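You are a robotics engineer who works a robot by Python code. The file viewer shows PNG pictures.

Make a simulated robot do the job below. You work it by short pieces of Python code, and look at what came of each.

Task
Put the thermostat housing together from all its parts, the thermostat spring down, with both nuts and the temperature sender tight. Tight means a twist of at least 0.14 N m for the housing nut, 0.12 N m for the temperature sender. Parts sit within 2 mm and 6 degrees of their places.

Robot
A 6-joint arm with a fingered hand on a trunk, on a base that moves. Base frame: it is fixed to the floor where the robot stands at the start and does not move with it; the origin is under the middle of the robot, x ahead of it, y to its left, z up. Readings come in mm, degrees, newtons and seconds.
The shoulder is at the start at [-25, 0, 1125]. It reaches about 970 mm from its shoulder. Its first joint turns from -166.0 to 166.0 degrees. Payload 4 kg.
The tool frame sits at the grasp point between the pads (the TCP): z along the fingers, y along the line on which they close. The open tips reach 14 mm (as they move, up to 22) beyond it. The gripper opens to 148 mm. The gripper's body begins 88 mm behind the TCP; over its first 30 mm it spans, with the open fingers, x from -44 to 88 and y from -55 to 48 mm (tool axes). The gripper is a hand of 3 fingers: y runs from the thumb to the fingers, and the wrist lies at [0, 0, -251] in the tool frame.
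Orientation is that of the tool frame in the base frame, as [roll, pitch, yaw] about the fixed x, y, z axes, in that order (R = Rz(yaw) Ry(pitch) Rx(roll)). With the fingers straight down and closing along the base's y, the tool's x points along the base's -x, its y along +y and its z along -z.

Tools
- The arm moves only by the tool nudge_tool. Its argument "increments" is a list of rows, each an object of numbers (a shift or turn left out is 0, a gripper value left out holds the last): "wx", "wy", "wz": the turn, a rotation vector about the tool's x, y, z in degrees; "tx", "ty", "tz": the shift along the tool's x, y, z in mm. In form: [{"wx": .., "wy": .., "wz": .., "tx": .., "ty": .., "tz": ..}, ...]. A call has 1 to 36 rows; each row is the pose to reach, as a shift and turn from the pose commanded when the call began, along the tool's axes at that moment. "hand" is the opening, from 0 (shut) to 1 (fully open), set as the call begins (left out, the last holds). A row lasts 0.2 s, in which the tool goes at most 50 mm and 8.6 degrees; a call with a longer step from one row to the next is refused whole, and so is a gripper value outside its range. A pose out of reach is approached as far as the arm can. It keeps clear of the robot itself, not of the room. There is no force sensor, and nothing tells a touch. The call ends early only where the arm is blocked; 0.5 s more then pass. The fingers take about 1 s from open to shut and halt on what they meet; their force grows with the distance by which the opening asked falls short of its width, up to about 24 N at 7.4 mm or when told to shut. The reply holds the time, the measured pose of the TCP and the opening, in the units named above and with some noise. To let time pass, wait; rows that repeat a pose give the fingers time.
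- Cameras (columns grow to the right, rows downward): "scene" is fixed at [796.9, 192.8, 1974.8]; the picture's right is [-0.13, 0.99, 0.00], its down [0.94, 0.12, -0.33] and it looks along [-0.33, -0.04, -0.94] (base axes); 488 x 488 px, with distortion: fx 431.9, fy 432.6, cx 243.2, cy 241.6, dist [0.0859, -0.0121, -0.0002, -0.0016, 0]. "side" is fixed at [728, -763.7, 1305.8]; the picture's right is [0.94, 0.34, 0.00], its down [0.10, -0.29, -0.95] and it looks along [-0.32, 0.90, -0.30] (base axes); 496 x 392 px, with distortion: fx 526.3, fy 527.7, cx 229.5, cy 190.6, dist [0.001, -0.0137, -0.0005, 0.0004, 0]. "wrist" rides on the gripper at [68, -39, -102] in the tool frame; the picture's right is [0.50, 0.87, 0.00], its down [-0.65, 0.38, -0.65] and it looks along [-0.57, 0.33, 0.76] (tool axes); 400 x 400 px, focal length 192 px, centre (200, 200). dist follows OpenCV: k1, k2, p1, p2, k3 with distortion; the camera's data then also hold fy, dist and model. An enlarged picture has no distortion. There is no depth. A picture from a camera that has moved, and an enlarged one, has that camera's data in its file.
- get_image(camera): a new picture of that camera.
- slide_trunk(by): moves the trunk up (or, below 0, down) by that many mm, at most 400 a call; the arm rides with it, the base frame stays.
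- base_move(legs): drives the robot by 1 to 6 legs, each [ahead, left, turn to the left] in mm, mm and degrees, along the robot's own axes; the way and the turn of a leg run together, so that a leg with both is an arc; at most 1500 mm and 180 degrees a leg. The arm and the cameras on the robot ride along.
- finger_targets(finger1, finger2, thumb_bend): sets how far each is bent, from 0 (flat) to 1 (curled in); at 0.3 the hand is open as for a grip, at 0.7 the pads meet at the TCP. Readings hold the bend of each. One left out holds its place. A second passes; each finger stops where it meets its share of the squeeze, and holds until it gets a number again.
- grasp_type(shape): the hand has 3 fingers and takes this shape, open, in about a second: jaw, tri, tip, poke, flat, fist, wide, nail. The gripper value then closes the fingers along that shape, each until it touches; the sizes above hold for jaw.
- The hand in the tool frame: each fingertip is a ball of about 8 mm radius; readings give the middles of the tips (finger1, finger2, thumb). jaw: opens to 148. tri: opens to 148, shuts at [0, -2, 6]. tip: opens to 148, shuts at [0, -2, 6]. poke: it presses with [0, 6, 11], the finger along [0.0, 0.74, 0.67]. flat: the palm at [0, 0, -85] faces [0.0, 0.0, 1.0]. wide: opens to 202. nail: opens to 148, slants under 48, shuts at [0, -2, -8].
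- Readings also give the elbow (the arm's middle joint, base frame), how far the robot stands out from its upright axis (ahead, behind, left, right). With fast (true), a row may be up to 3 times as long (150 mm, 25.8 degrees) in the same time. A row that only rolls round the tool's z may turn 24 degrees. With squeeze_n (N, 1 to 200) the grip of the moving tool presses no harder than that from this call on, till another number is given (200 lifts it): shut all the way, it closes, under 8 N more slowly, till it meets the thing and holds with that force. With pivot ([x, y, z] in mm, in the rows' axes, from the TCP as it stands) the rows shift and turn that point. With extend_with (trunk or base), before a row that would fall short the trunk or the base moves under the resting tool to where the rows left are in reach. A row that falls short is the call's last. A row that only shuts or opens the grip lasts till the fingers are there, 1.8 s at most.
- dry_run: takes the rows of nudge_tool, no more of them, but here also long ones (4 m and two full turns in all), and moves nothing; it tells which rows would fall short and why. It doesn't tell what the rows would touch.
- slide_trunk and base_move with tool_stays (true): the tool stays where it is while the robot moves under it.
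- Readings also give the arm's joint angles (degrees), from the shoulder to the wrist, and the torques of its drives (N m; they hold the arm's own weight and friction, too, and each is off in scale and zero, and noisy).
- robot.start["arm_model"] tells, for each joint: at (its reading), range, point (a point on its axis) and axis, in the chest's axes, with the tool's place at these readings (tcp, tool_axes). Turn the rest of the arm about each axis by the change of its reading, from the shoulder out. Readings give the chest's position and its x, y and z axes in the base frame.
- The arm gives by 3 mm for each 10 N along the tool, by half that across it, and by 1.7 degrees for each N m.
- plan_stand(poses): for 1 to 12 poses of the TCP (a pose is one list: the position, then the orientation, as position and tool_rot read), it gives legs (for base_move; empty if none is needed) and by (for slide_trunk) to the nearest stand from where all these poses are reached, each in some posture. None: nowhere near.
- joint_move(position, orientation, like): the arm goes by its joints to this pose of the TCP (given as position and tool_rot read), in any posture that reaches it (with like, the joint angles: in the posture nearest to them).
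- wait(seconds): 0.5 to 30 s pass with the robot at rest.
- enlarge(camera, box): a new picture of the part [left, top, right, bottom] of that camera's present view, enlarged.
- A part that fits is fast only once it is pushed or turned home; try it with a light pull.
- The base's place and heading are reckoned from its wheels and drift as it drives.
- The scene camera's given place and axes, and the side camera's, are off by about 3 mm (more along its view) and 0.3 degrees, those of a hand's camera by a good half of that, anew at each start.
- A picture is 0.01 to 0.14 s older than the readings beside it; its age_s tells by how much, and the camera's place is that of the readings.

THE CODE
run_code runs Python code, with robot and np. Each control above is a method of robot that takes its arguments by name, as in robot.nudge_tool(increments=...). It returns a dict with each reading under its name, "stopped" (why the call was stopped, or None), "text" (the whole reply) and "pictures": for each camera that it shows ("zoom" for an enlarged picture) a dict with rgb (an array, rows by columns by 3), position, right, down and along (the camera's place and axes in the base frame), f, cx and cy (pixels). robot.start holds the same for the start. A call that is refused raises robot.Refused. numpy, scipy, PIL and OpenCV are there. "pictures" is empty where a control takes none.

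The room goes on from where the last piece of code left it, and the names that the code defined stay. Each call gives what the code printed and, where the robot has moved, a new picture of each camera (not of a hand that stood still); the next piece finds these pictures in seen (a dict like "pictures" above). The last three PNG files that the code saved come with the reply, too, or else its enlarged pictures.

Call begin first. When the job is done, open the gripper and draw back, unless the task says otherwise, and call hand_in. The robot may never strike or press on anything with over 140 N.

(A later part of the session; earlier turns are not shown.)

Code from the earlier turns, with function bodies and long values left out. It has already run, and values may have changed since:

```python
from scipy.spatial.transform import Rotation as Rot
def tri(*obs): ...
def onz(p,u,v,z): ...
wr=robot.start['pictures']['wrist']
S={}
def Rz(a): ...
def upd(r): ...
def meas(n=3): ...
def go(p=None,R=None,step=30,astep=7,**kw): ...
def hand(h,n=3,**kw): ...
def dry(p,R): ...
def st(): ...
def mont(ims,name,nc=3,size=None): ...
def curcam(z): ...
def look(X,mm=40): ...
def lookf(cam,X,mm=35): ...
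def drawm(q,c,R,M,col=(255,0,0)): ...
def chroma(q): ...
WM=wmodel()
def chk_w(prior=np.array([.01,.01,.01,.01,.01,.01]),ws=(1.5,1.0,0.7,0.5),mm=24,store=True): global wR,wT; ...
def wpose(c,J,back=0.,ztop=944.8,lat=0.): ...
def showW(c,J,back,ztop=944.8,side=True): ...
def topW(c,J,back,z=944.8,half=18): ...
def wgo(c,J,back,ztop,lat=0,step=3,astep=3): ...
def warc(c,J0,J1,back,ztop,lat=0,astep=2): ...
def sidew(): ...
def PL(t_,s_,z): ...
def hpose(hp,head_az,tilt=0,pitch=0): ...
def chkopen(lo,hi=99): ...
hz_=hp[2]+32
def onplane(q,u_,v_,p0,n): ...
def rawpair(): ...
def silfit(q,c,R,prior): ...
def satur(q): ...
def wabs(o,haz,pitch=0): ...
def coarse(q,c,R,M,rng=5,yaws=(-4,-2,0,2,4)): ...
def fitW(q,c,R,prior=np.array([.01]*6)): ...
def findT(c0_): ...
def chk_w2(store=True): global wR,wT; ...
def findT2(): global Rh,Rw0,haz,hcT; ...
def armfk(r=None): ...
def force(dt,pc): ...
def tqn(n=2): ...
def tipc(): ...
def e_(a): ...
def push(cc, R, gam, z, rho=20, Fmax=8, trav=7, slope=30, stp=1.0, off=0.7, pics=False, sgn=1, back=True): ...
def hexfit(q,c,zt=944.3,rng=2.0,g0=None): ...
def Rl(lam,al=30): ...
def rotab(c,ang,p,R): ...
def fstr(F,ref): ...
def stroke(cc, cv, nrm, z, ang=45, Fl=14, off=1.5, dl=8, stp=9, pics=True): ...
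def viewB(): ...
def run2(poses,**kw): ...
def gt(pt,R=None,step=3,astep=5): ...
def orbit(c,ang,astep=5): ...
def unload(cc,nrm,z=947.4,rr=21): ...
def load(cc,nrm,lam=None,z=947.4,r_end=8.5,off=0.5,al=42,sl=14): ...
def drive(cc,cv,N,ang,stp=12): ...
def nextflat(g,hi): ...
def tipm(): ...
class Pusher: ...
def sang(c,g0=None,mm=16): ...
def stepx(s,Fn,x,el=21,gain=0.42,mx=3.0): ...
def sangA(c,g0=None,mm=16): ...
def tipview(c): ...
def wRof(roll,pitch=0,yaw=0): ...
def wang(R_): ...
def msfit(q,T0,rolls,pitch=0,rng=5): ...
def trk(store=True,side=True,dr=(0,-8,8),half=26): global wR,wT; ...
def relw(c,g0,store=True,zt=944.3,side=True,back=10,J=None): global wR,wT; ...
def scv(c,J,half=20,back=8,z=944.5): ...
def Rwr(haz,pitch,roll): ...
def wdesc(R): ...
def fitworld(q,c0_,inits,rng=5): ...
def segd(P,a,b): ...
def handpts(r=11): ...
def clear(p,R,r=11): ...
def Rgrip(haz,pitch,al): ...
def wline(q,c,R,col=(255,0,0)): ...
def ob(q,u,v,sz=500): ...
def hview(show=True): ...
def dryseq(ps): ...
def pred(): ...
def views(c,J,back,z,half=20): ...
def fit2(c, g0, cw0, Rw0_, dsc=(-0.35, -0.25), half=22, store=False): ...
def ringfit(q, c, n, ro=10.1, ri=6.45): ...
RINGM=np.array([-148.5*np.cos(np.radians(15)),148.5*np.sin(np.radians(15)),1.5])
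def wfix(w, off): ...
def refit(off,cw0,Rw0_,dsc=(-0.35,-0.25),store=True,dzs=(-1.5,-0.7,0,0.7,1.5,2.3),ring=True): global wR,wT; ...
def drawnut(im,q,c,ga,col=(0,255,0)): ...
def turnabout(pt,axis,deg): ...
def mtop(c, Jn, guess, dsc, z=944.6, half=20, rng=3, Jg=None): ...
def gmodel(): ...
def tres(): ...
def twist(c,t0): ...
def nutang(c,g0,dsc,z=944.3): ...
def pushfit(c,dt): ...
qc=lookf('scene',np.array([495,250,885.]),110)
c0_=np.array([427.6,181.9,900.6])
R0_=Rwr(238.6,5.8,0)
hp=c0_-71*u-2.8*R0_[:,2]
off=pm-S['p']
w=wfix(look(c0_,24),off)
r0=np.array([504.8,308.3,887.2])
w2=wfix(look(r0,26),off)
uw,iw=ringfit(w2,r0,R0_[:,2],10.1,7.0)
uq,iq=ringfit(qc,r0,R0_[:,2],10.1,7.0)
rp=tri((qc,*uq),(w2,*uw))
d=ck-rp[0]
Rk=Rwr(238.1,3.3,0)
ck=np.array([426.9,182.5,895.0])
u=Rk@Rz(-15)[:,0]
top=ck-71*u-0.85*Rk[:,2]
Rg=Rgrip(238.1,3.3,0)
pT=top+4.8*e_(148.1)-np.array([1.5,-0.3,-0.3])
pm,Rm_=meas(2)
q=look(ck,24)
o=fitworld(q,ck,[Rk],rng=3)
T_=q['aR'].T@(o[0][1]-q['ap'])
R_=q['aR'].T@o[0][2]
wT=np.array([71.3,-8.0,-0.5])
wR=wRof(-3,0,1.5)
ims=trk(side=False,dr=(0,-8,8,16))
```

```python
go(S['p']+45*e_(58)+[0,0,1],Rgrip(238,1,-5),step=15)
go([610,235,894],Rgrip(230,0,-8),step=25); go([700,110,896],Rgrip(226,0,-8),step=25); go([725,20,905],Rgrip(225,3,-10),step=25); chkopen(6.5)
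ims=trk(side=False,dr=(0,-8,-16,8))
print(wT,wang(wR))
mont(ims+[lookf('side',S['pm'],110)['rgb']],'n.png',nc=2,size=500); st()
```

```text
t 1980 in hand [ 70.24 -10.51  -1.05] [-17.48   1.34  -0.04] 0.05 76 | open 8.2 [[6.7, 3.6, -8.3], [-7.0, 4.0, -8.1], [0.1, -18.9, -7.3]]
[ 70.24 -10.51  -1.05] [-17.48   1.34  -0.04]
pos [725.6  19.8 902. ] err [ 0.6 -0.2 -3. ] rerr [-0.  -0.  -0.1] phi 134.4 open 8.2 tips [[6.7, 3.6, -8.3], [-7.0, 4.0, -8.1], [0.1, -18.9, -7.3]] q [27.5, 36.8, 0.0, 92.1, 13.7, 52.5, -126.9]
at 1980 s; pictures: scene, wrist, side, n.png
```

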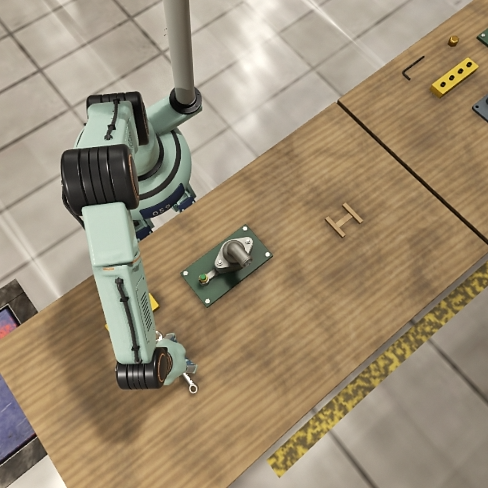

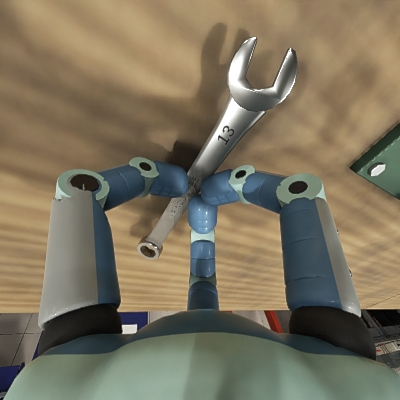

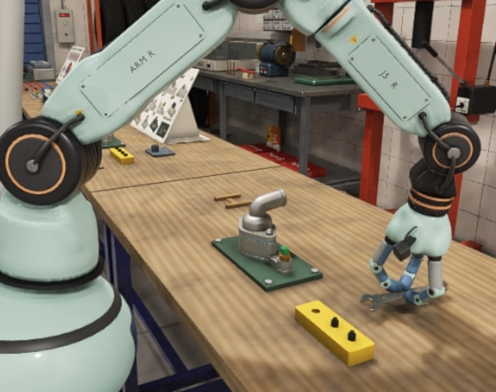

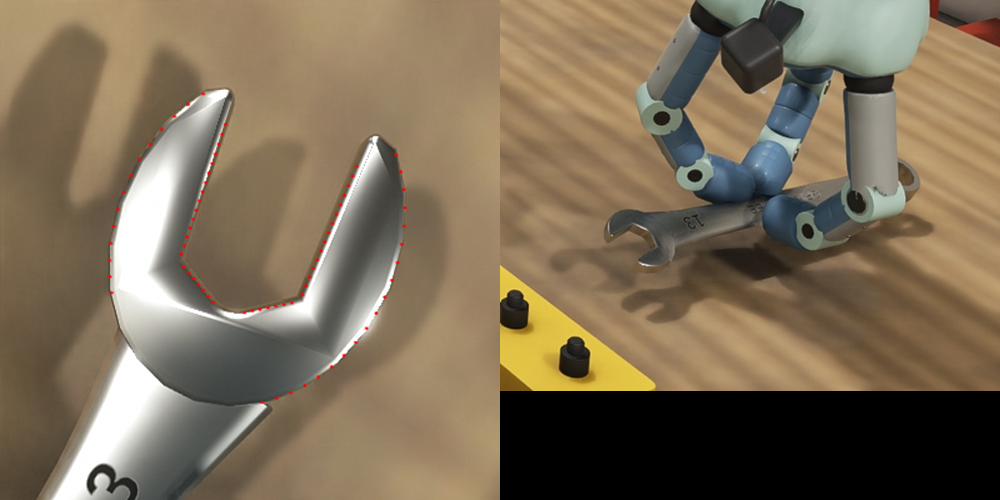

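```python
OFFW=np.array([1.8,1.6,-0.5]); wR=wRof(-9,1.0,0)
ht=np.array([611.1,-97.4,909.9])
p,R=wabs(ht+45*e_(45)+[0,0,8],225,7); go(p,R,step=15,astep=5)
p,R=wabs(ht+[0,0,7],225,8.5); go(p,R,step=12,astep=5); chkopen(6.5)
p,R=wabs(ht+[0,0,1.6],225,8.9); go(p,R,step=3); 
a=lookf('side',S['pm'],110)['rgb']
hand(0.11,n=3); hand(0.16,n=2)
go(S['p']+[3,3,28],S['R'],step=7)
upd(robot.grasp_type(shape='jaw')); hand(30/148,n=4,squeeze_n=10)
pm,Rm_=meas(2); off=pm-S['p']; print(off)
w=wfix(look(ht,24),off); o=fitworld(w,ht,[Rwr(225,8.9,r_) for r_ in (-6,0,6)],rng=5)
for x in o: print(x[1],wdesc(x[2]),round(x[3],2),x[4])
ck,Rk=o[0][1],o[0][2]
qs=lookf('side',np.array([665,-45,895.]),110)
mont([a,drawm(w,ck,Rk,WM),wline(qs,ck,Rk)],'n.png',nc=3,size=600); st()
```

```text
[ 1.16 -1.91  0.  ]
[606.73 -96.9  911.04] [225.68  11.27   0.19] 0.05 77
[606.73 -96.9  911.  ] [225.65  11.32   0.01] 0.05 77
[606.72 -96.9  910.98] [225.66  11.33  -0.1 ] 0.05 77
pos [655.  -42.2 925.3] err [ 1.16 -1.91  0.  ] rerr [ 0.01 -0.11 -0.03] phi 136.4 open 30.1 tips [[19.0, 11.7, 5.1], [-19.4, 11.4, 5.7], [-0.3, -23.2, 6.2]] q [21.5, 24.0, 0.0, 112.9, -13.9, 42.6, -101.9]
at 1992 s; pictures: scene, wrist, side, n.png
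```

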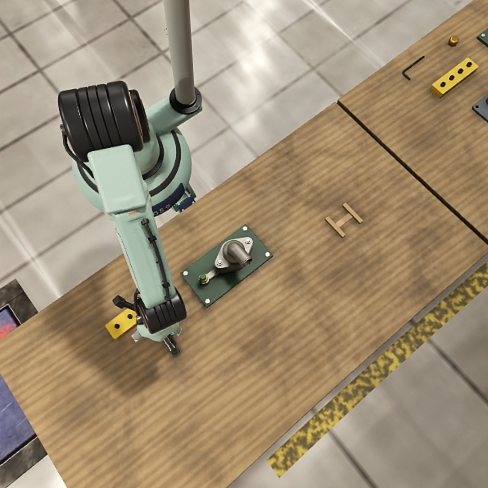

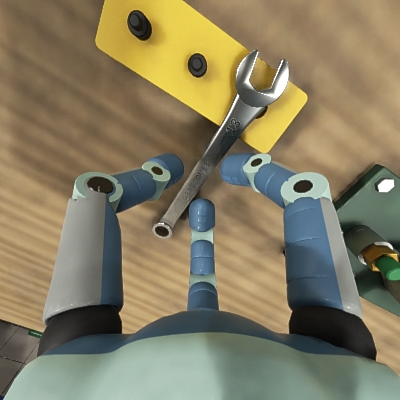

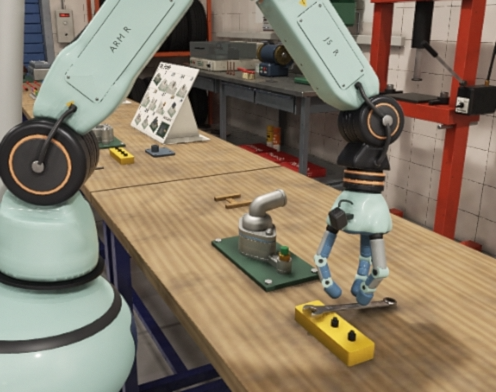

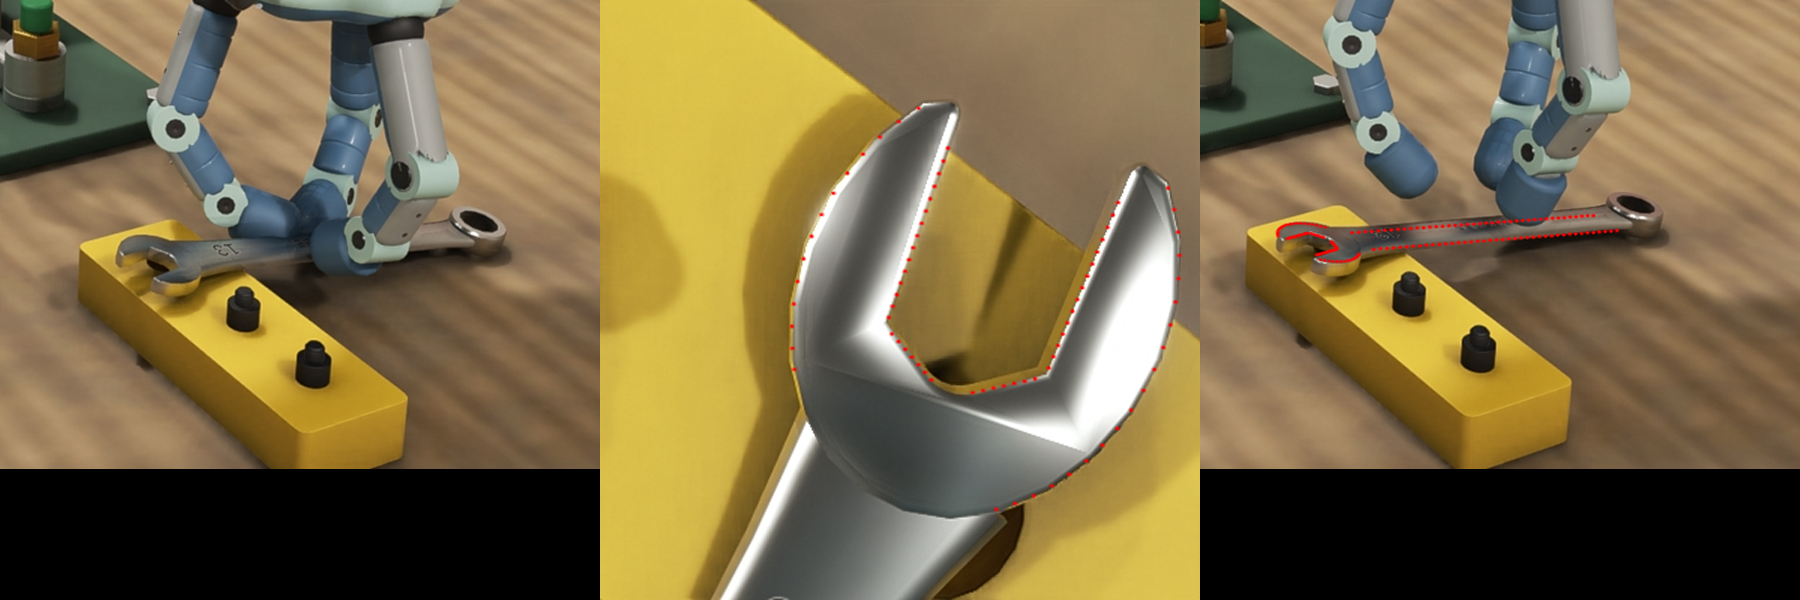

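```python
R0_=Rwr(225.6,9.3,0); r0=ck+R0_@RINGM
w2=wfix(look(r0,26),off); uw,iw=ringfit(w2,r0,R0_[:,2],10.1,7.0); s2=lookf('side',r0,26); us,is_=ringfit(s2,r0,R0_[:,2],10.1,7.0); rp=tri((s2,*us),(w2,*uw)); print(r0,rp)
d=ck-rp[0]; hz=np.degrees(np.arctan2(d[1],d[0]))%360; pt_=np.degrees(np.arcsin((d[2]+1.5)/np.linalg.norm(d))); print(np.linalg.norm(d),hz,pt_)
Rk=Rwr(hz,pt_,0); u=Rk@Rz(-15)[:,0]; hp=ck-76*u-2.8*Rk[:,2]; print(hp)
for al,pi_ in ((30,4),(35,4),(35,7),(40,4)):
    R=Rgrip(hz,pi_,al); p=hp-R@np.array([0,-5.3,5.5]); print(al,pi_,clear(p,R,22),'|',dry(p,R)[:25])
mont([iw,is_],'n.png',nc=2,size=400)
```

```text
[709.44   7.98 888.52] (array([711.28,   8.84, 887.64]), [0.17, 0.17])
150.52812083411223 225.32499689608767 9.520700769560344
[659.1  -43.93 895.71]
30 4 bench/f2 -2 tray/f1 -2 peg/f1 49 cap/palm 64 | every row is in reach
fin
35 4 bench/f2 -4 tray/f1 -2 peg/f1 48 cap/palm 54 | every row is in reach
fin
35 7 bench/f2 -4 tray/f1 -2 peg/f1 48 cap/palm 55 | every row is in reach
fin
40 4 bench/f2 -5 tray/f1 -3 cap/palm 44 hex/palm 47 | every row is in reach
fin
at 1992 s; pictures: scene, wrist, side, n.png
```

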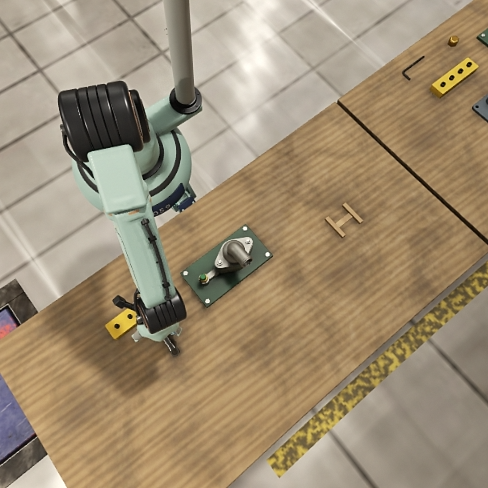

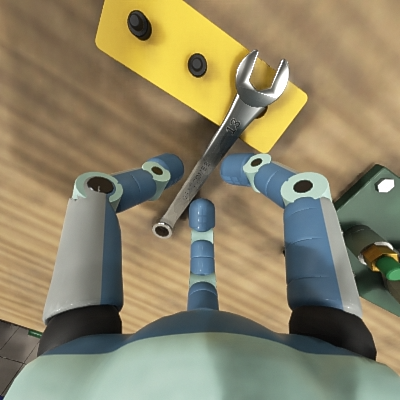

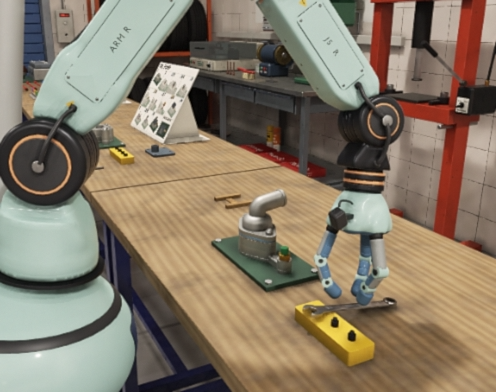

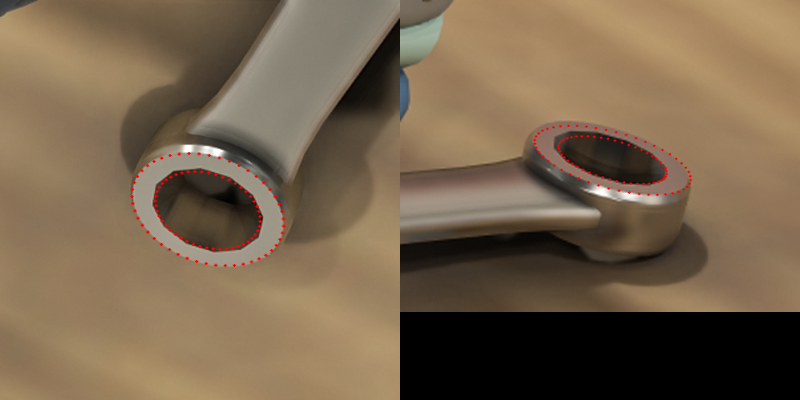

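```python
hp=ck-78*u-2.8*Rk[:,2]; Rg=Rgrip(hz,4.5,32); OF=np.array([1.2,-1.5,-0.3])
hand(28/148,n=2) if False else None
pg=hp-Rg@np.array([0,-6.5,6.0])-OF
go(pg-26*Rg[:,2]+[0,0,5],Rg,step=8,astep=5)
go(pg-12*Rg[:,2],Rg,step=5)
pm,Rm_=meas(2); print(Rm_.T@(hp-pm))
q=look(ck,24); o=fitworld(q,ck,[Rk],rng=3); T_=q['aR'].T@(o[0][1]-q['ap']); R_=q['aR'].T@Rk; h_=T_+R_@Rz(-15)@np.array([-78,0,-2.8]); print(T_,wdesc(o[0][2]),o[0][3:],h_)
mont([drawm(q,o[0][1],o[0][2],WM),wline(look(hp,50),ck,Rk),wline(lookf('side',hp,70),ck,Rk)],'n.png',nc=3,size=600); st()
```

```text
[ 0.99 -5.39 16.86]
[ 77.88 -11.2   10.32] [225.92   7.07  -1.15] (0.10093441827132629, 77) [ 0.41 -6.31 18.44]
pos [652.2 -31.7 906.7] err [ 2.96 -1.92 -0.76] rerr [-0.07  0.07  0.18] phi 138.4 open 30.1 tips [[19.0, 11.7, 5.1], [-19.4, 11.4, 5.7], [-0.3, -23.2, 6.2]] q [8.7, 25.4, 0.0, 123.0, -57.6, 37.8, -50.2]
at 1995 s; pictures: scene, wrist, side, n.png
```

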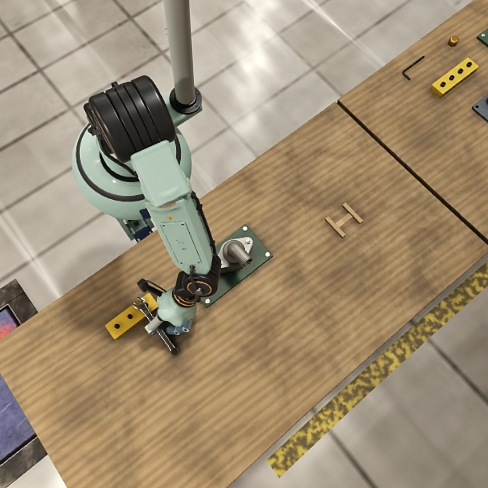

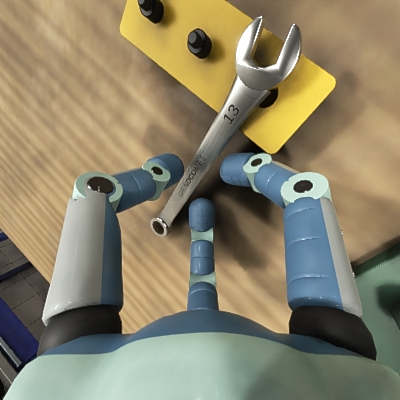

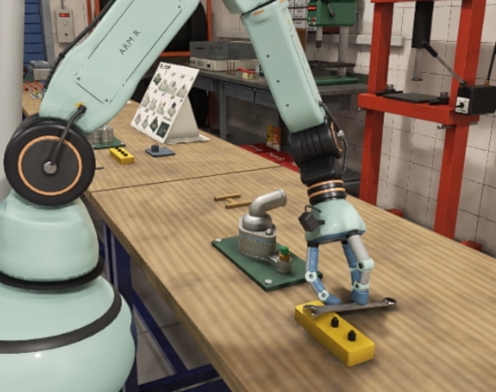

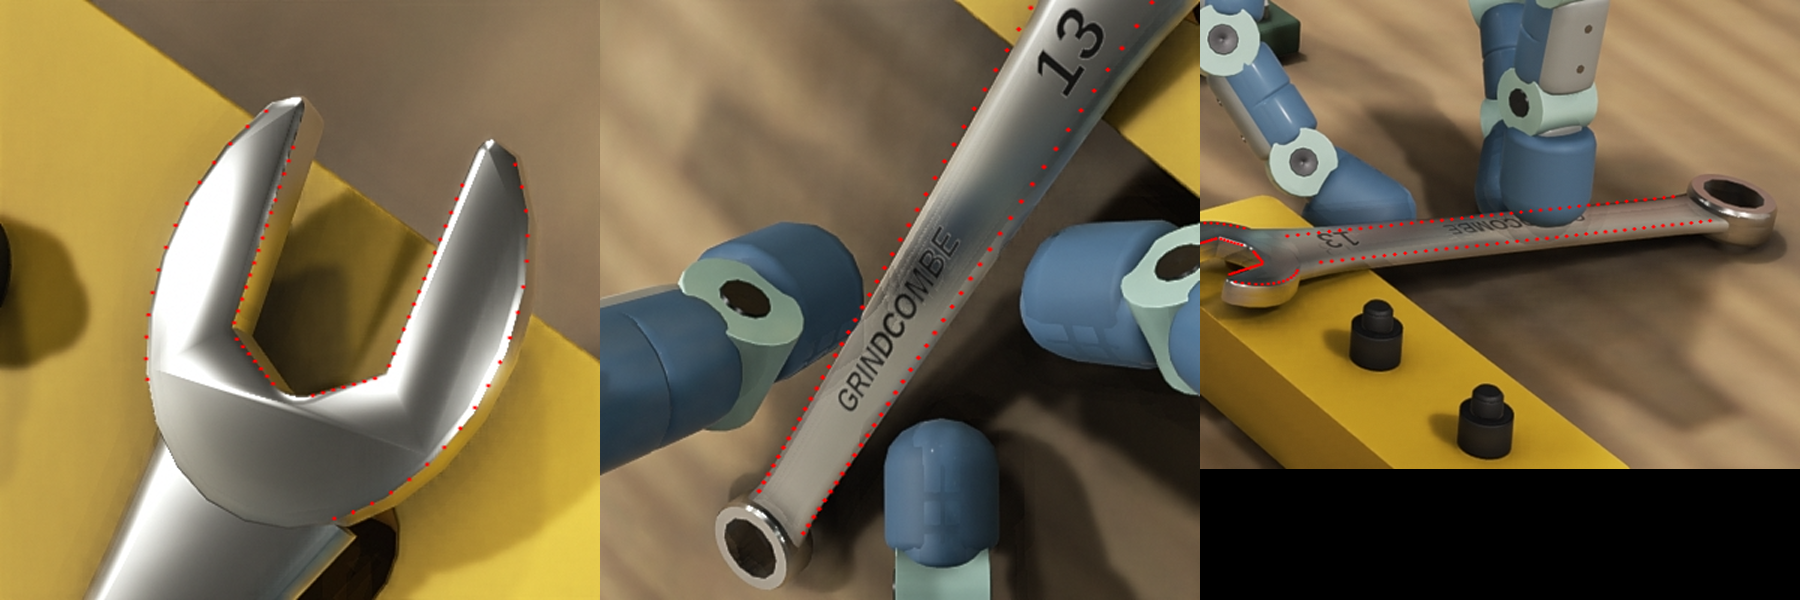

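```python
t0=tres()
go(S['p']+8*Rg[:,2],Rg,step=4)
go(S['p']+4.3*Rg[:,2]-1.5*Rg[:,1],Rg,step=2.5)
print(force(tres()-t0,S['pm'])[0])
q=look(ck,24); o=fitworld(q,ck,[Rk],rng=3); T_=q['aR'].T@(o[0][1]-q['ap']); R_=q['aR'].T@Rk; h_=T_+R_@Rz(-15)@np.array([-78,0,-2.8]); print(T_,wdesc(o[0][2]),o[0][3:],h_, S['Rm'].T@(hp-S['pm']))
mont([drawm(q,o[0][1],o[0][2],WM),wline(look(hp,50),ck,Rk),wline(lookf('side',hp,70),ck,Rk)],'n.png',nc=3,size=600); st()
```

```text
[ 0.54 -3.55 -7.58]
[78.25 -9.8   0.2 ] [225.72   6.79  -1.6 ] (0.07858942543075585, 77) [ 0.8  -4.83  8.53] [ 1.05 -5.21  8.21]
pos [655.2 -35.4 899.5] err [0.95 0.4  1.65] rerr [0.14 0.   0.17] phi 138.2 open 30.0 tips [[19.0, 11.7, 5.1], [-18.2, 9.1, 4.9], [-0.3, -23.2, 6.2]] q [9.7, 26.4, 0.0, 122.9, -59.3, 36.6, -49.1]
at 1997 s; pictures: scene, wrist, side, n.png
```

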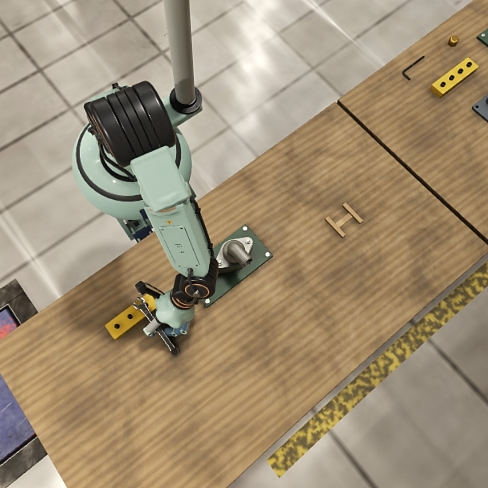

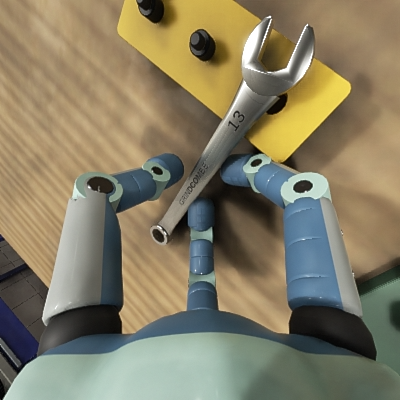

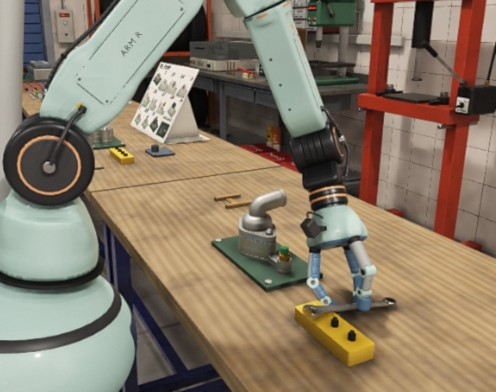

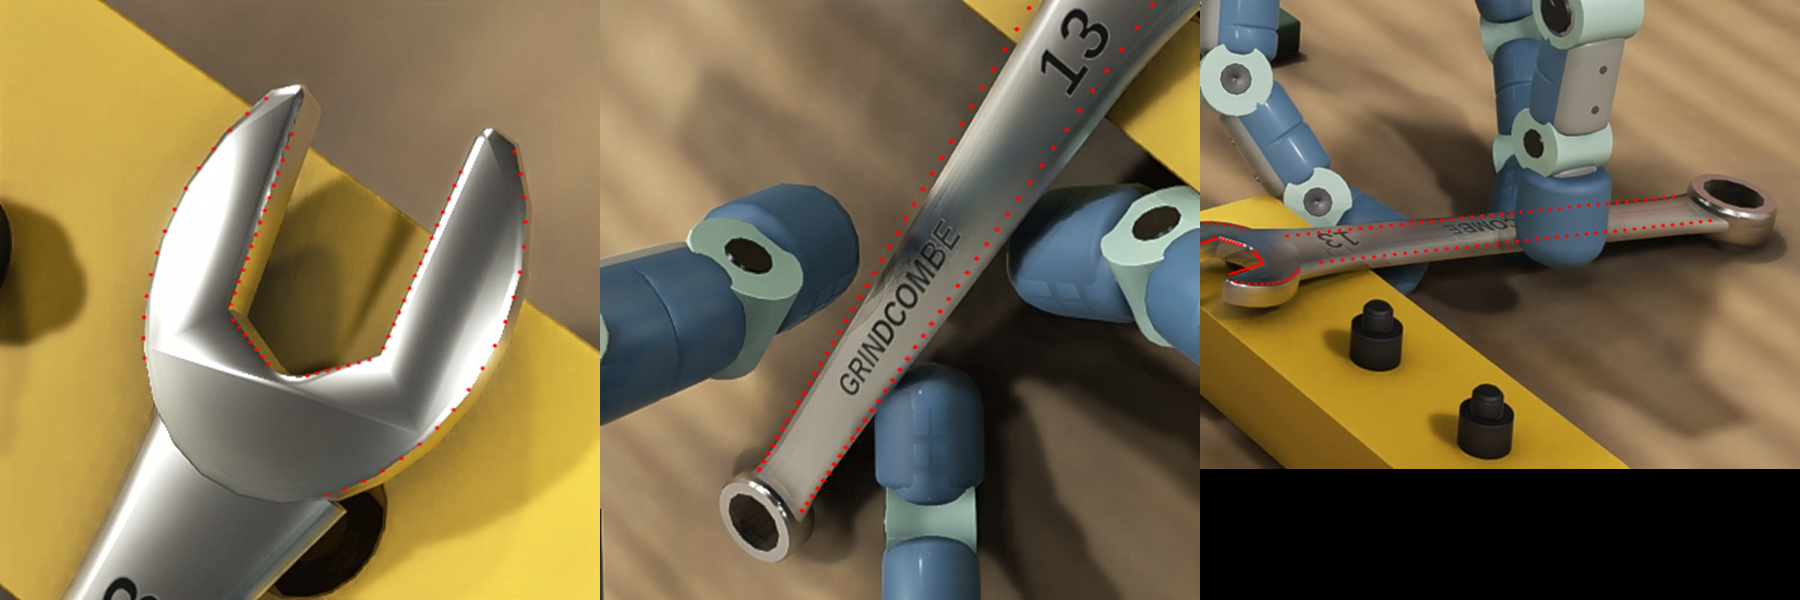

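```python
hand(22/148,n=3)
print(force(tres()-t0,S['pm'])[0],S['r']['fingertips'])
q=look(ck,24); o=fitworld(q,ck,[Rk],rng=3); T_=q['aR'].T@(o[0][1]-q['ap']); R_=q['aR'].T@Rk; h_=T_+R_@Rz(-15)@np.array([-78,0,-2.8]); print(o[0][3:],h_)
if h_[2]<7.8:
    hand(0,n=4,squeeze_n=10); print(force(tres()-t0,S['pm'])[0])
mont([look(ck,30)['rgb'],look(hp,50)['rgb'],lookf('side',hp,70)['rgb']],'n.png',nc=3,size=600); st()
```

```text
[-0.08  0.04 -0.28] [[11.5, 7.2, 5.3], [-10.0, 5.5, 2.3], [0.1, -15.1, 4.0]]
(0.0592475482284113, 55) [-0.24  1.28  3.92]
[-0.04  0.06  0.53]
pos [656.8 -37.1 897.2] err [ 2.55 -1.3  -0.65] rerr [-0.14  0.14  0.08] phi 138.3 open 12.4 tips [[6.2, 2.8, 1.8], [-6.4, 2.4, 1.7], [0.1, -7.4, 2.8]] q [9.8, 26.9, 0.0, 122.9, -59.7, 36.6, -48.7]
at 2000 s; pictures: scene, wrist, side, n.png
```

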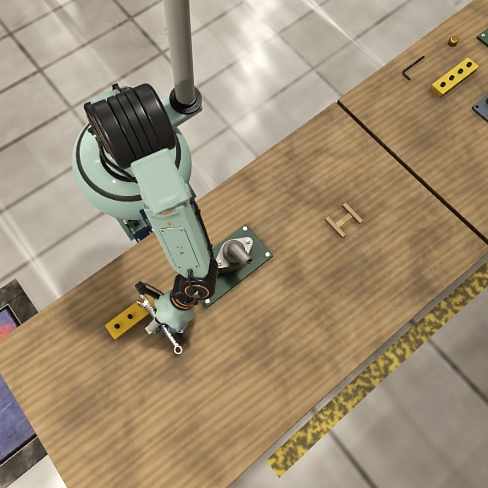

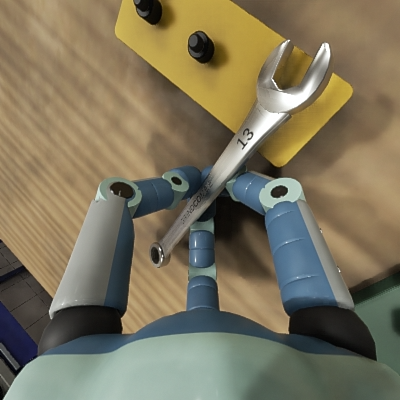

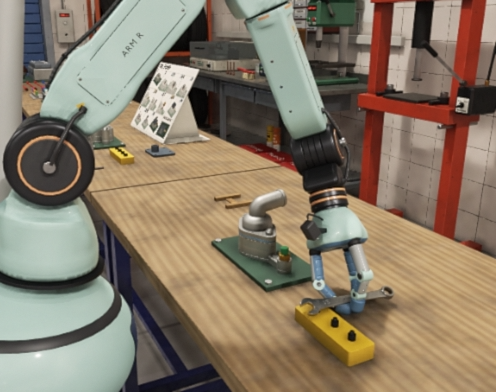

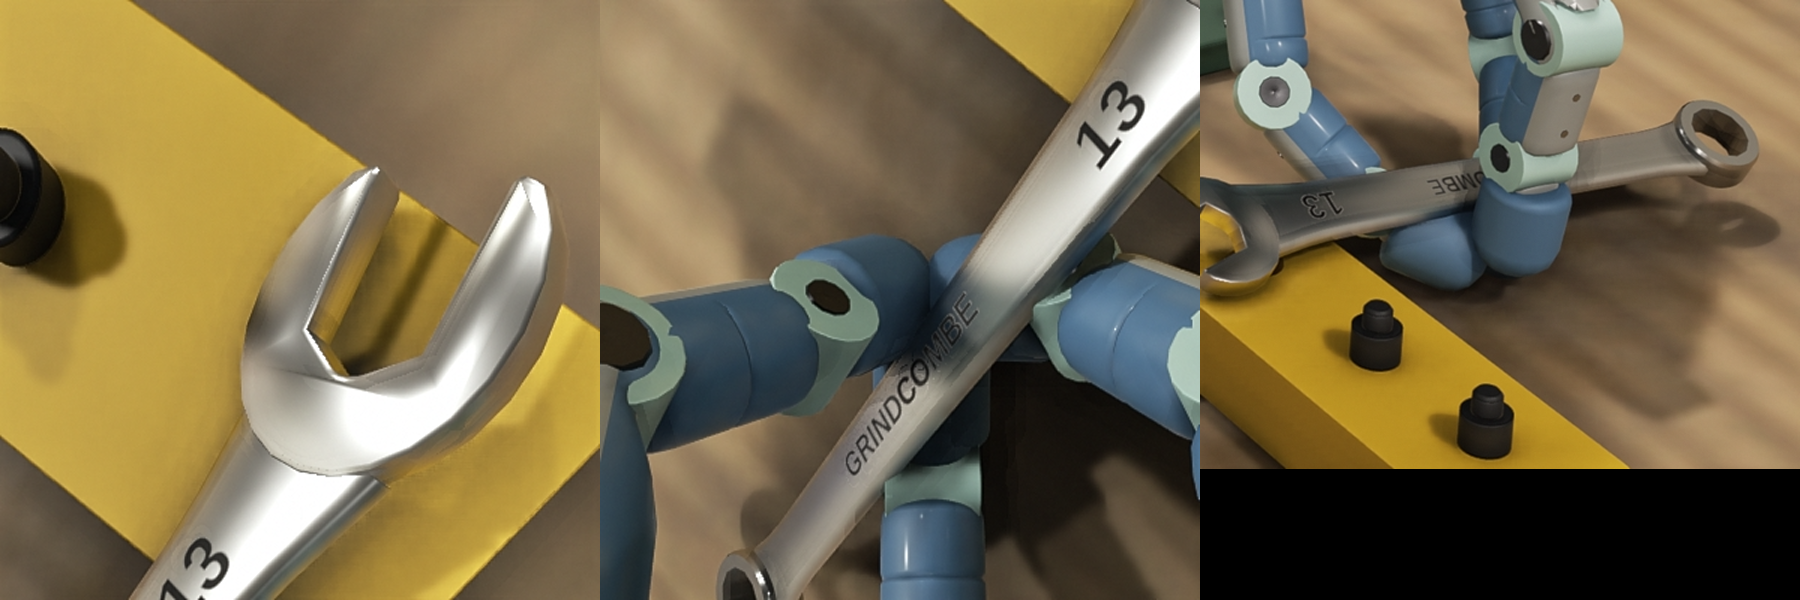

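```python
def inhand(T0,rolls,pitch=0,half=28,rng=5,ringc=True):
    q=look(S['p']+S['R']@T0,half); o=msfit(q,T0,rolls,pitch=pitch,rng=rng); b=o[0]
    T_,R_=b[1],b[2]; ims=[drawm(q,b[3],b[4],WM)]
    # ring direction in the wrist view refines the handle axis
    if ringc:
        r0=T_+R_@RINGM; w2=look(q['ap']+q['aR']@r0,28); rw=w2['ap']+w2['aR']@r0; uw,iw=ringfit(w2,rw,(w2['aR']@R_)[:,2],10.1,7.0); ims.append(iw)
        dv=np.array(w2['along'])+np.array(w2['right'])*(uw[0]-w2['cx'])/w2['f']+np.array(w2['down'])*(uw[1]-w2['cy'])/w2['f']; dv=w2['aR'].T@dv/np.linalg.norm(dv); o0=w2['aR'].T@(np.array(w2['position'])-w2['ap'])
        b_=(o0-T_)@dv; s=-b_+np.sqrt(b_**2-((o0-T_)@(o0-T_)-149.2**2)); rp=o0+s*dv
        a=R_@RINGM; bb=rp-T_; ax=np.cross(a,bb); ax=ax/np.linalg.norm(ax)*np.arccos(np.clip(a@bb/np.linalg.norm(a)/np.linalg.norm(bb),-1,1)); R_=Rot.from_rotvec(ax).as_matrix()@R_
    h_=T_+R_@Rz(-15)@np.array([-T_[0],0,-2.8])
    print('t %.0f head'%S['r']['time_s'],T_,wang(R_),'(head only',wang(b[2]),') e %.2f n %d'%(b[5],b[6]),'handle',h_,'open',S['r']['opening'],S['r']['fingertips'])
    return T_,R_,h_,b[6],ims
q=look(ck,30); k=q['rgb'].shape[0]/600
c_=onz(q,385*k,312*k,914); T0=q['aR'].T@(c_-q['ap']); print(T0)
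T_,R_,h_,n_,ims=inhand(T0,(-45,-52,-60,-68))
cw=S['pm']+S['Rm']@T_; print(cw,wdesc(S['Rm']@R_))
mont(ims+[wline(lookf('side',hp,100),cw,S['Rm']@R_)],'n.png',nc=3,size=600)
```

```text
[ 76.32  -3.37 -10.97]
t 2000 head [75.99 -2.97 -8.02] [-57.05   0.12   0.22] (head only [-57.05   0.33   0.37] ) e 0.08 n 73 handle [ 0.01 -0.33 -6.66] open 12.4 [[6.2, 2.8, 1.8], [-6.4, 2.4, 1.7], [0.1, -7.4, 2.8]]
[602.87 -89.32 911.78] [225.66   4.71 -25.07]
at 2000 s; pictures: n.png
```

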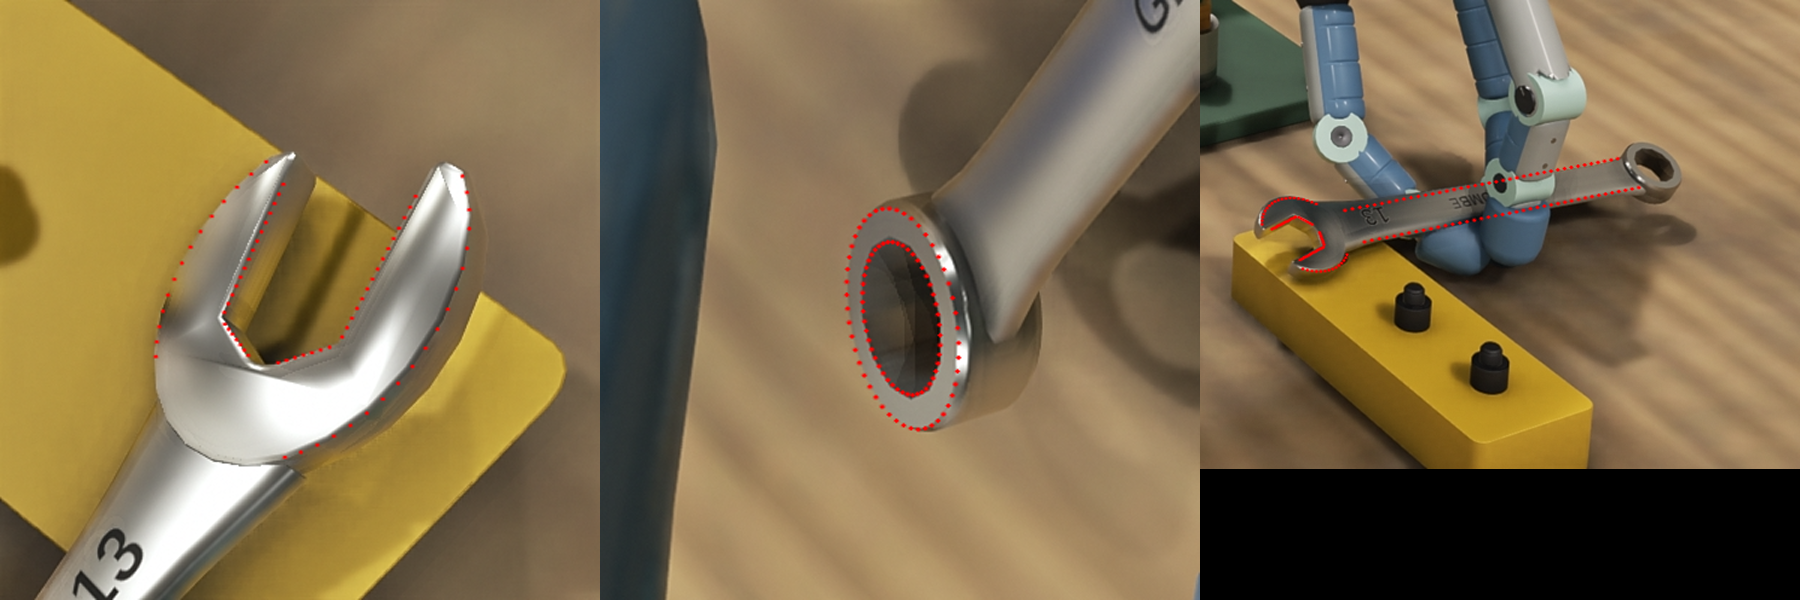

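```python
hz=225.3; Rg=Rgrip(hz,10.2,-4); u=Rg[:,0]
hc_edge=np.array([626.3,-82.2,914.8]); hp=hc_edge-76*u; OF=np.array([1.8,-0.3,-0.4])
pg=hp-Rg@np.array([0,-3.8,3.5])-OF; print(hp,pg)
go(S['p']+[4,4,9],S['R'],step=4)
go(pg+[0,0,5],Rg,step=5,astep=4)
go(pg,Rg,step=3)
T_,R_,h_,n_,ims=inhand(T_,(-45,-52,-60,-68))
cw=S['pm']+S['Rm']@T_; print(cw,wdesc(S['Rm']@R_))
mont(ims+[wline(lookf('side',hp,100),cw,S['Rm']@R_)],'n.png',nc=3,size=600); st()
```

```text
[678.91 -29.03 901.34] [675.06 -25.77 905.44]
t 2004 head [ 74.33 -12.78 -18.2 ] [-78.13 -17.46  14.52] (head only [-78.54 -15.94  16.02] ) e 0.10 n 34 handle [6.54 7.61 4.64] open 1.9 [[5.3, 2.1, 5.3], [-6.1, 2.1, 4.6], [-0.2, -6.7, 4.4]]
[636.3  -85.77 934.86] [242.17  26.14 -85.09]
pos [675.6 -26.  904.8] err [ 0.54 -0.23 -0.64] rerr [ 0.   -0.14  0.12] phi 134.7 open 1.9 tips [[5.3, 2.1, 5.3], [-6.1, 2.1, 4.6], [-0.2, -6.7, 4.4]] q [26.6, 31.5, 0.0, 102.5, 2.9, 49.9, -119.5]
at 2004 s; pictures: scene, wrist, side, n.png
```

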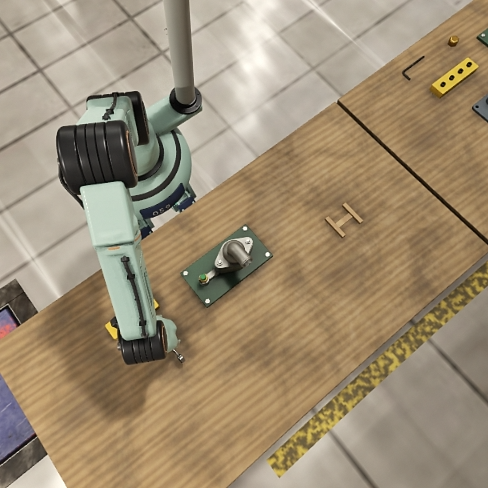

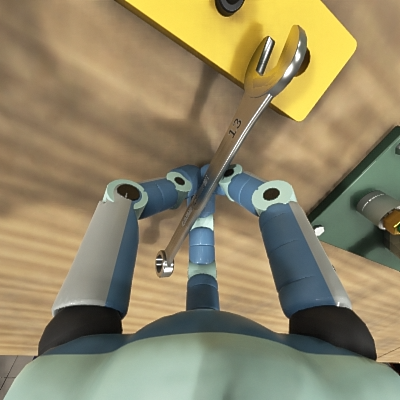

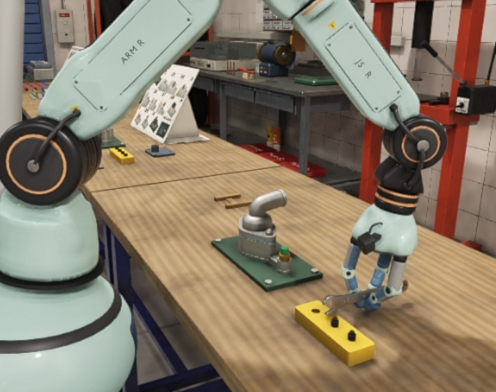

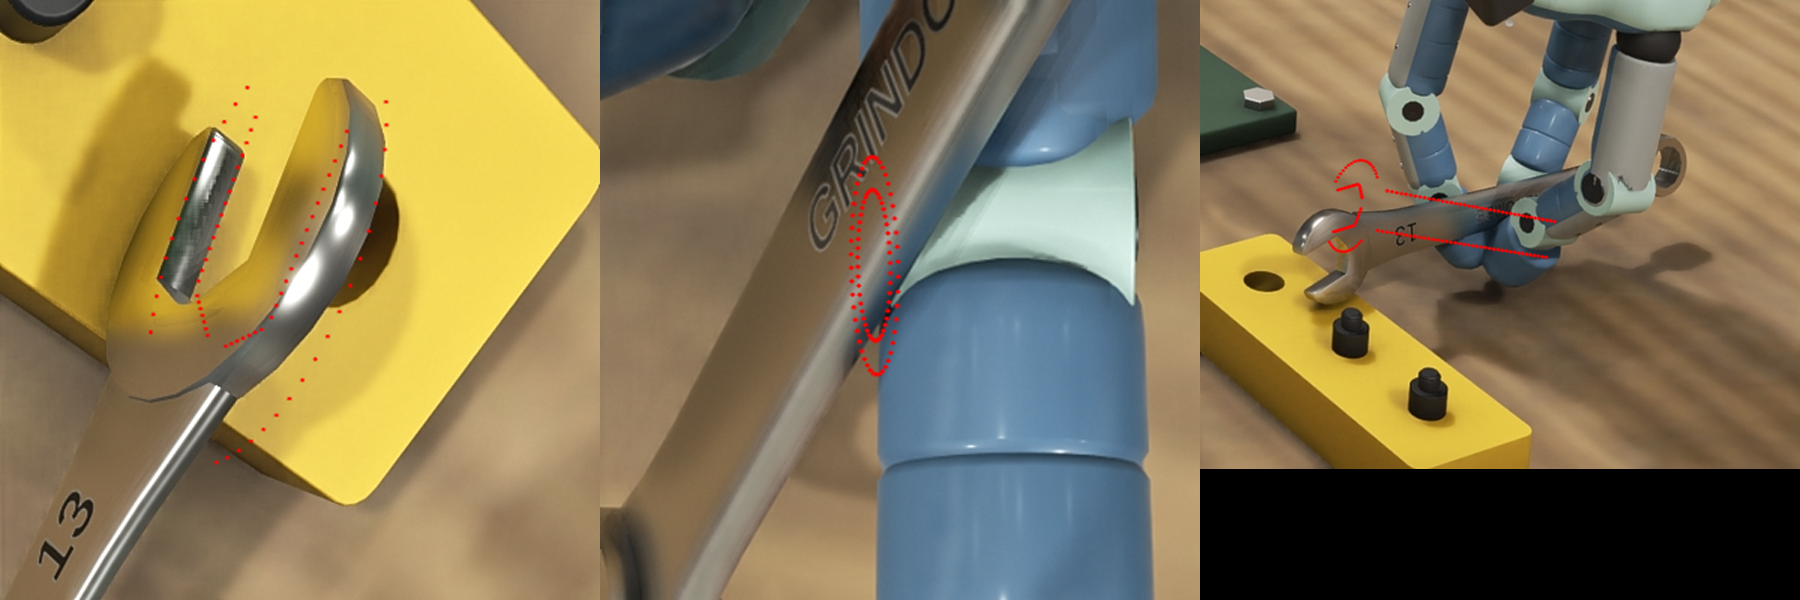

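```python
q=look(S['p']+S['R']@np.array([75.99,-2.97,-8.02]),28); qs=lookf('side',hp,100)
h0=tri(ob(q,213,245,600),ob(qs,136,256,600)); print(h0)
wr=dict(curcam(seen['wrist'])); r0=tri((wr,160,265),ob(qs,470,163,600)); print(r0)
d=h0[0]-r0[0]; hz_=np.degrees(np.arctan2(d[1],d[0]))%360; pt_=np.degrees(np.arcsin(d[2]/np.linalg.norm(d))); print(np.linalg.norm(d),hz_,pt_)
o=fitworld(q,h0[0],[Rwr(hz_,pt_,r_) for r_ in (-70,-78,-86,-94)],rng=4)
for x in o: print(x[1],wdesc(x[2]),round(x[3],2),x[4])
T_=q['aR'].T@(o[0][1]-q['ap']); R_=q['aR'].T@Rwr(hz_,pt_,wdesc(o[0][2])[2]); print(T_,wang(R_),T_+R_@Rz(-15)@np.array([-T_[0],0,-2.8]))
mont([drawm(q,o[0][1],o[0][2],WM),wline(qs,o[0][1],q['aR']@R_),look(hp,35)['rgb']],'n.png',nc=3,size=600)
```

```text
(array([631.83, -86.5 , 917.  ]), [0.67, 0.67])
Traceback (most recent call last):
  File "code259", line 3, in <module>
    wr=dict(curcam(seen['wrist'])); r0=tri((wr,160,265),ob(qs,470,163,600)); print(r0)
            ~~~~~~^^^^^^^^^^^^^^^
  File "code16", line 3, in curcam
    c=dict(z=z,cp=S['p'],cR=S['R']); tp,tR=pose_avg(c); q=mk(z,tp,tR,XW); q['ap']=tp; q['aR']=tR; return q
                                           ~~~~~~~~^^^
  File "code15", line 4, in pose_avg
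    def pose_avg(c): return avgpose([pose_of(c,m) for m in ('cmd','meas','pic')],[1,1.3,1])
                                     ~~~~~~~^^^^^
  File "code14", line 8, in pose_of
    if mode=='meas': return z['tp'],z['tR']
                            ~^^^^^^
KeyError: 'tp'
at 2004 s; pictures: 2927_zoom.png, 2928_zoom.png
```

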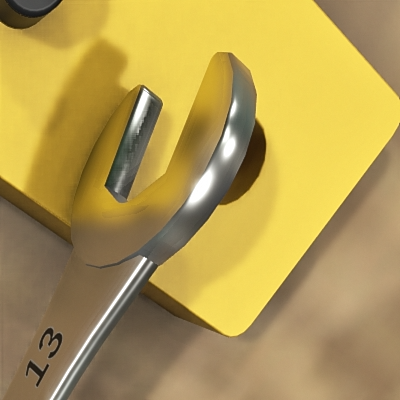

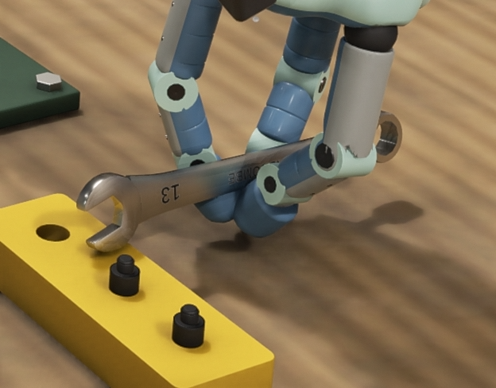

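```python
g0=S['p']+S['R']@np.array([-70,4,-12.]); wr=look(g0,45); sr=lookf('side',g0,40); cr_=lookf('scene',g0,40)
mont([wr['rgb'],sr['rgb'],cr_['rgb']],'n.png',nc=3,size=500)
```

```text
at 2004 s; pictures: n.png
```

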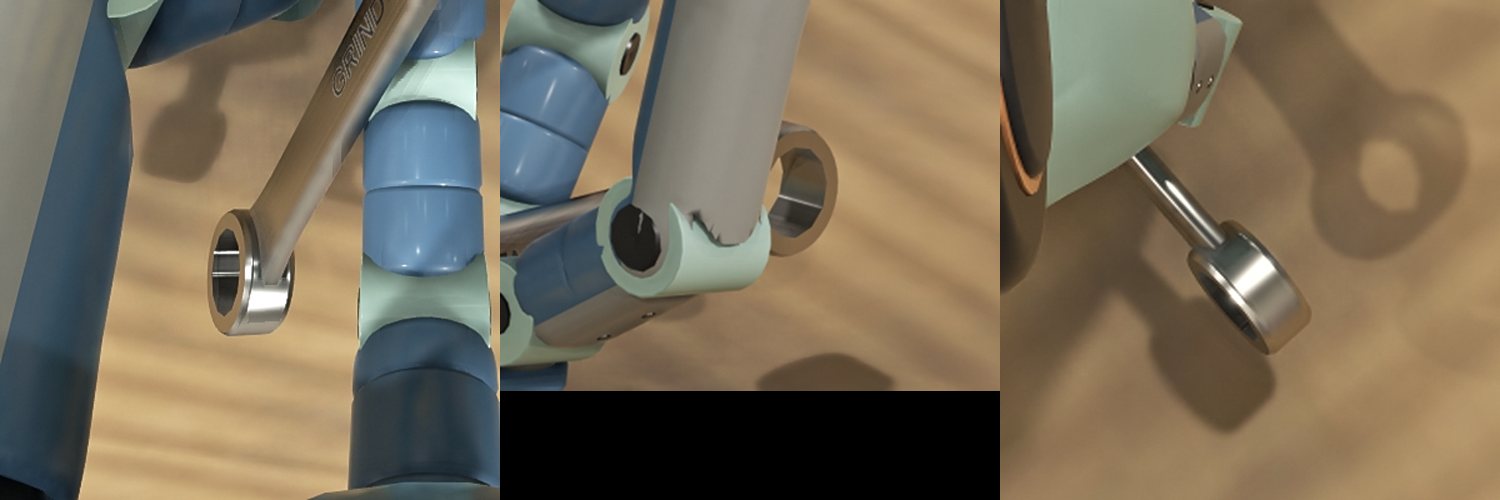

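```python
r0=tri(ob(wr,227,272),ob(sr,299,192),ob(cr_,229,304)); print(r0)
d=h0[0]-r0[0]; hz_=np.degrees(np.arctan2(d[1],d[0]))%360; pt_=np.degrees(np.arcsin(d[2]/np.linalg.norm(d))); print(np.linalg.norm(d),hz_,pt_)
o=fitworld(q,h0[0],[Rwr(hz_,pt_,r_) for r_ in (-70,-78,-86,-94)],rng=4)
for x in o: print(x[1],wdesc(x[2]),round(x[3],2),x[4])
T_=q['aR'].T@(o[0][1]-q['ap']); R_=q['aR'].T@Rwr(hz_+0.6,pt_,wdesc(o[0][2])[2]); print(T_,wang(R_),T_+R_@Rz(-15)@np.array([-T_[0],0,-2.8]))
mont([drawm(q,o[0][1],o[0][2],WM),wline(qs,o[0][1],q['aR']@R_),look(hp,35)['rgb']],'n.png',nc=3,size=600)
```

```text
(array([728.99,  26.43, 907.75]), [1.18, 1.21, 0.42])
149.25839252852577 229.29346777069458 3.5540552701740826
[618.17 -79.15 889.01] [ 301.7    72.14 -128.37] 0.03 26
[631.41 -83.94 920.15] [226.72  -8.85 -76.16] 0.06 24
[633.5  -84.18 923.51] [224.16  -4.3  -76.95] 0.07 23
[624.27 -86.03 905.82] [228.81   7.47 -78.08] 0.14 17
[74.45  1.78 29.32] [-123.62    6.19    5.01] [ 1.09 10.55 19.76]
at 2004 s; pictures: n.png
```

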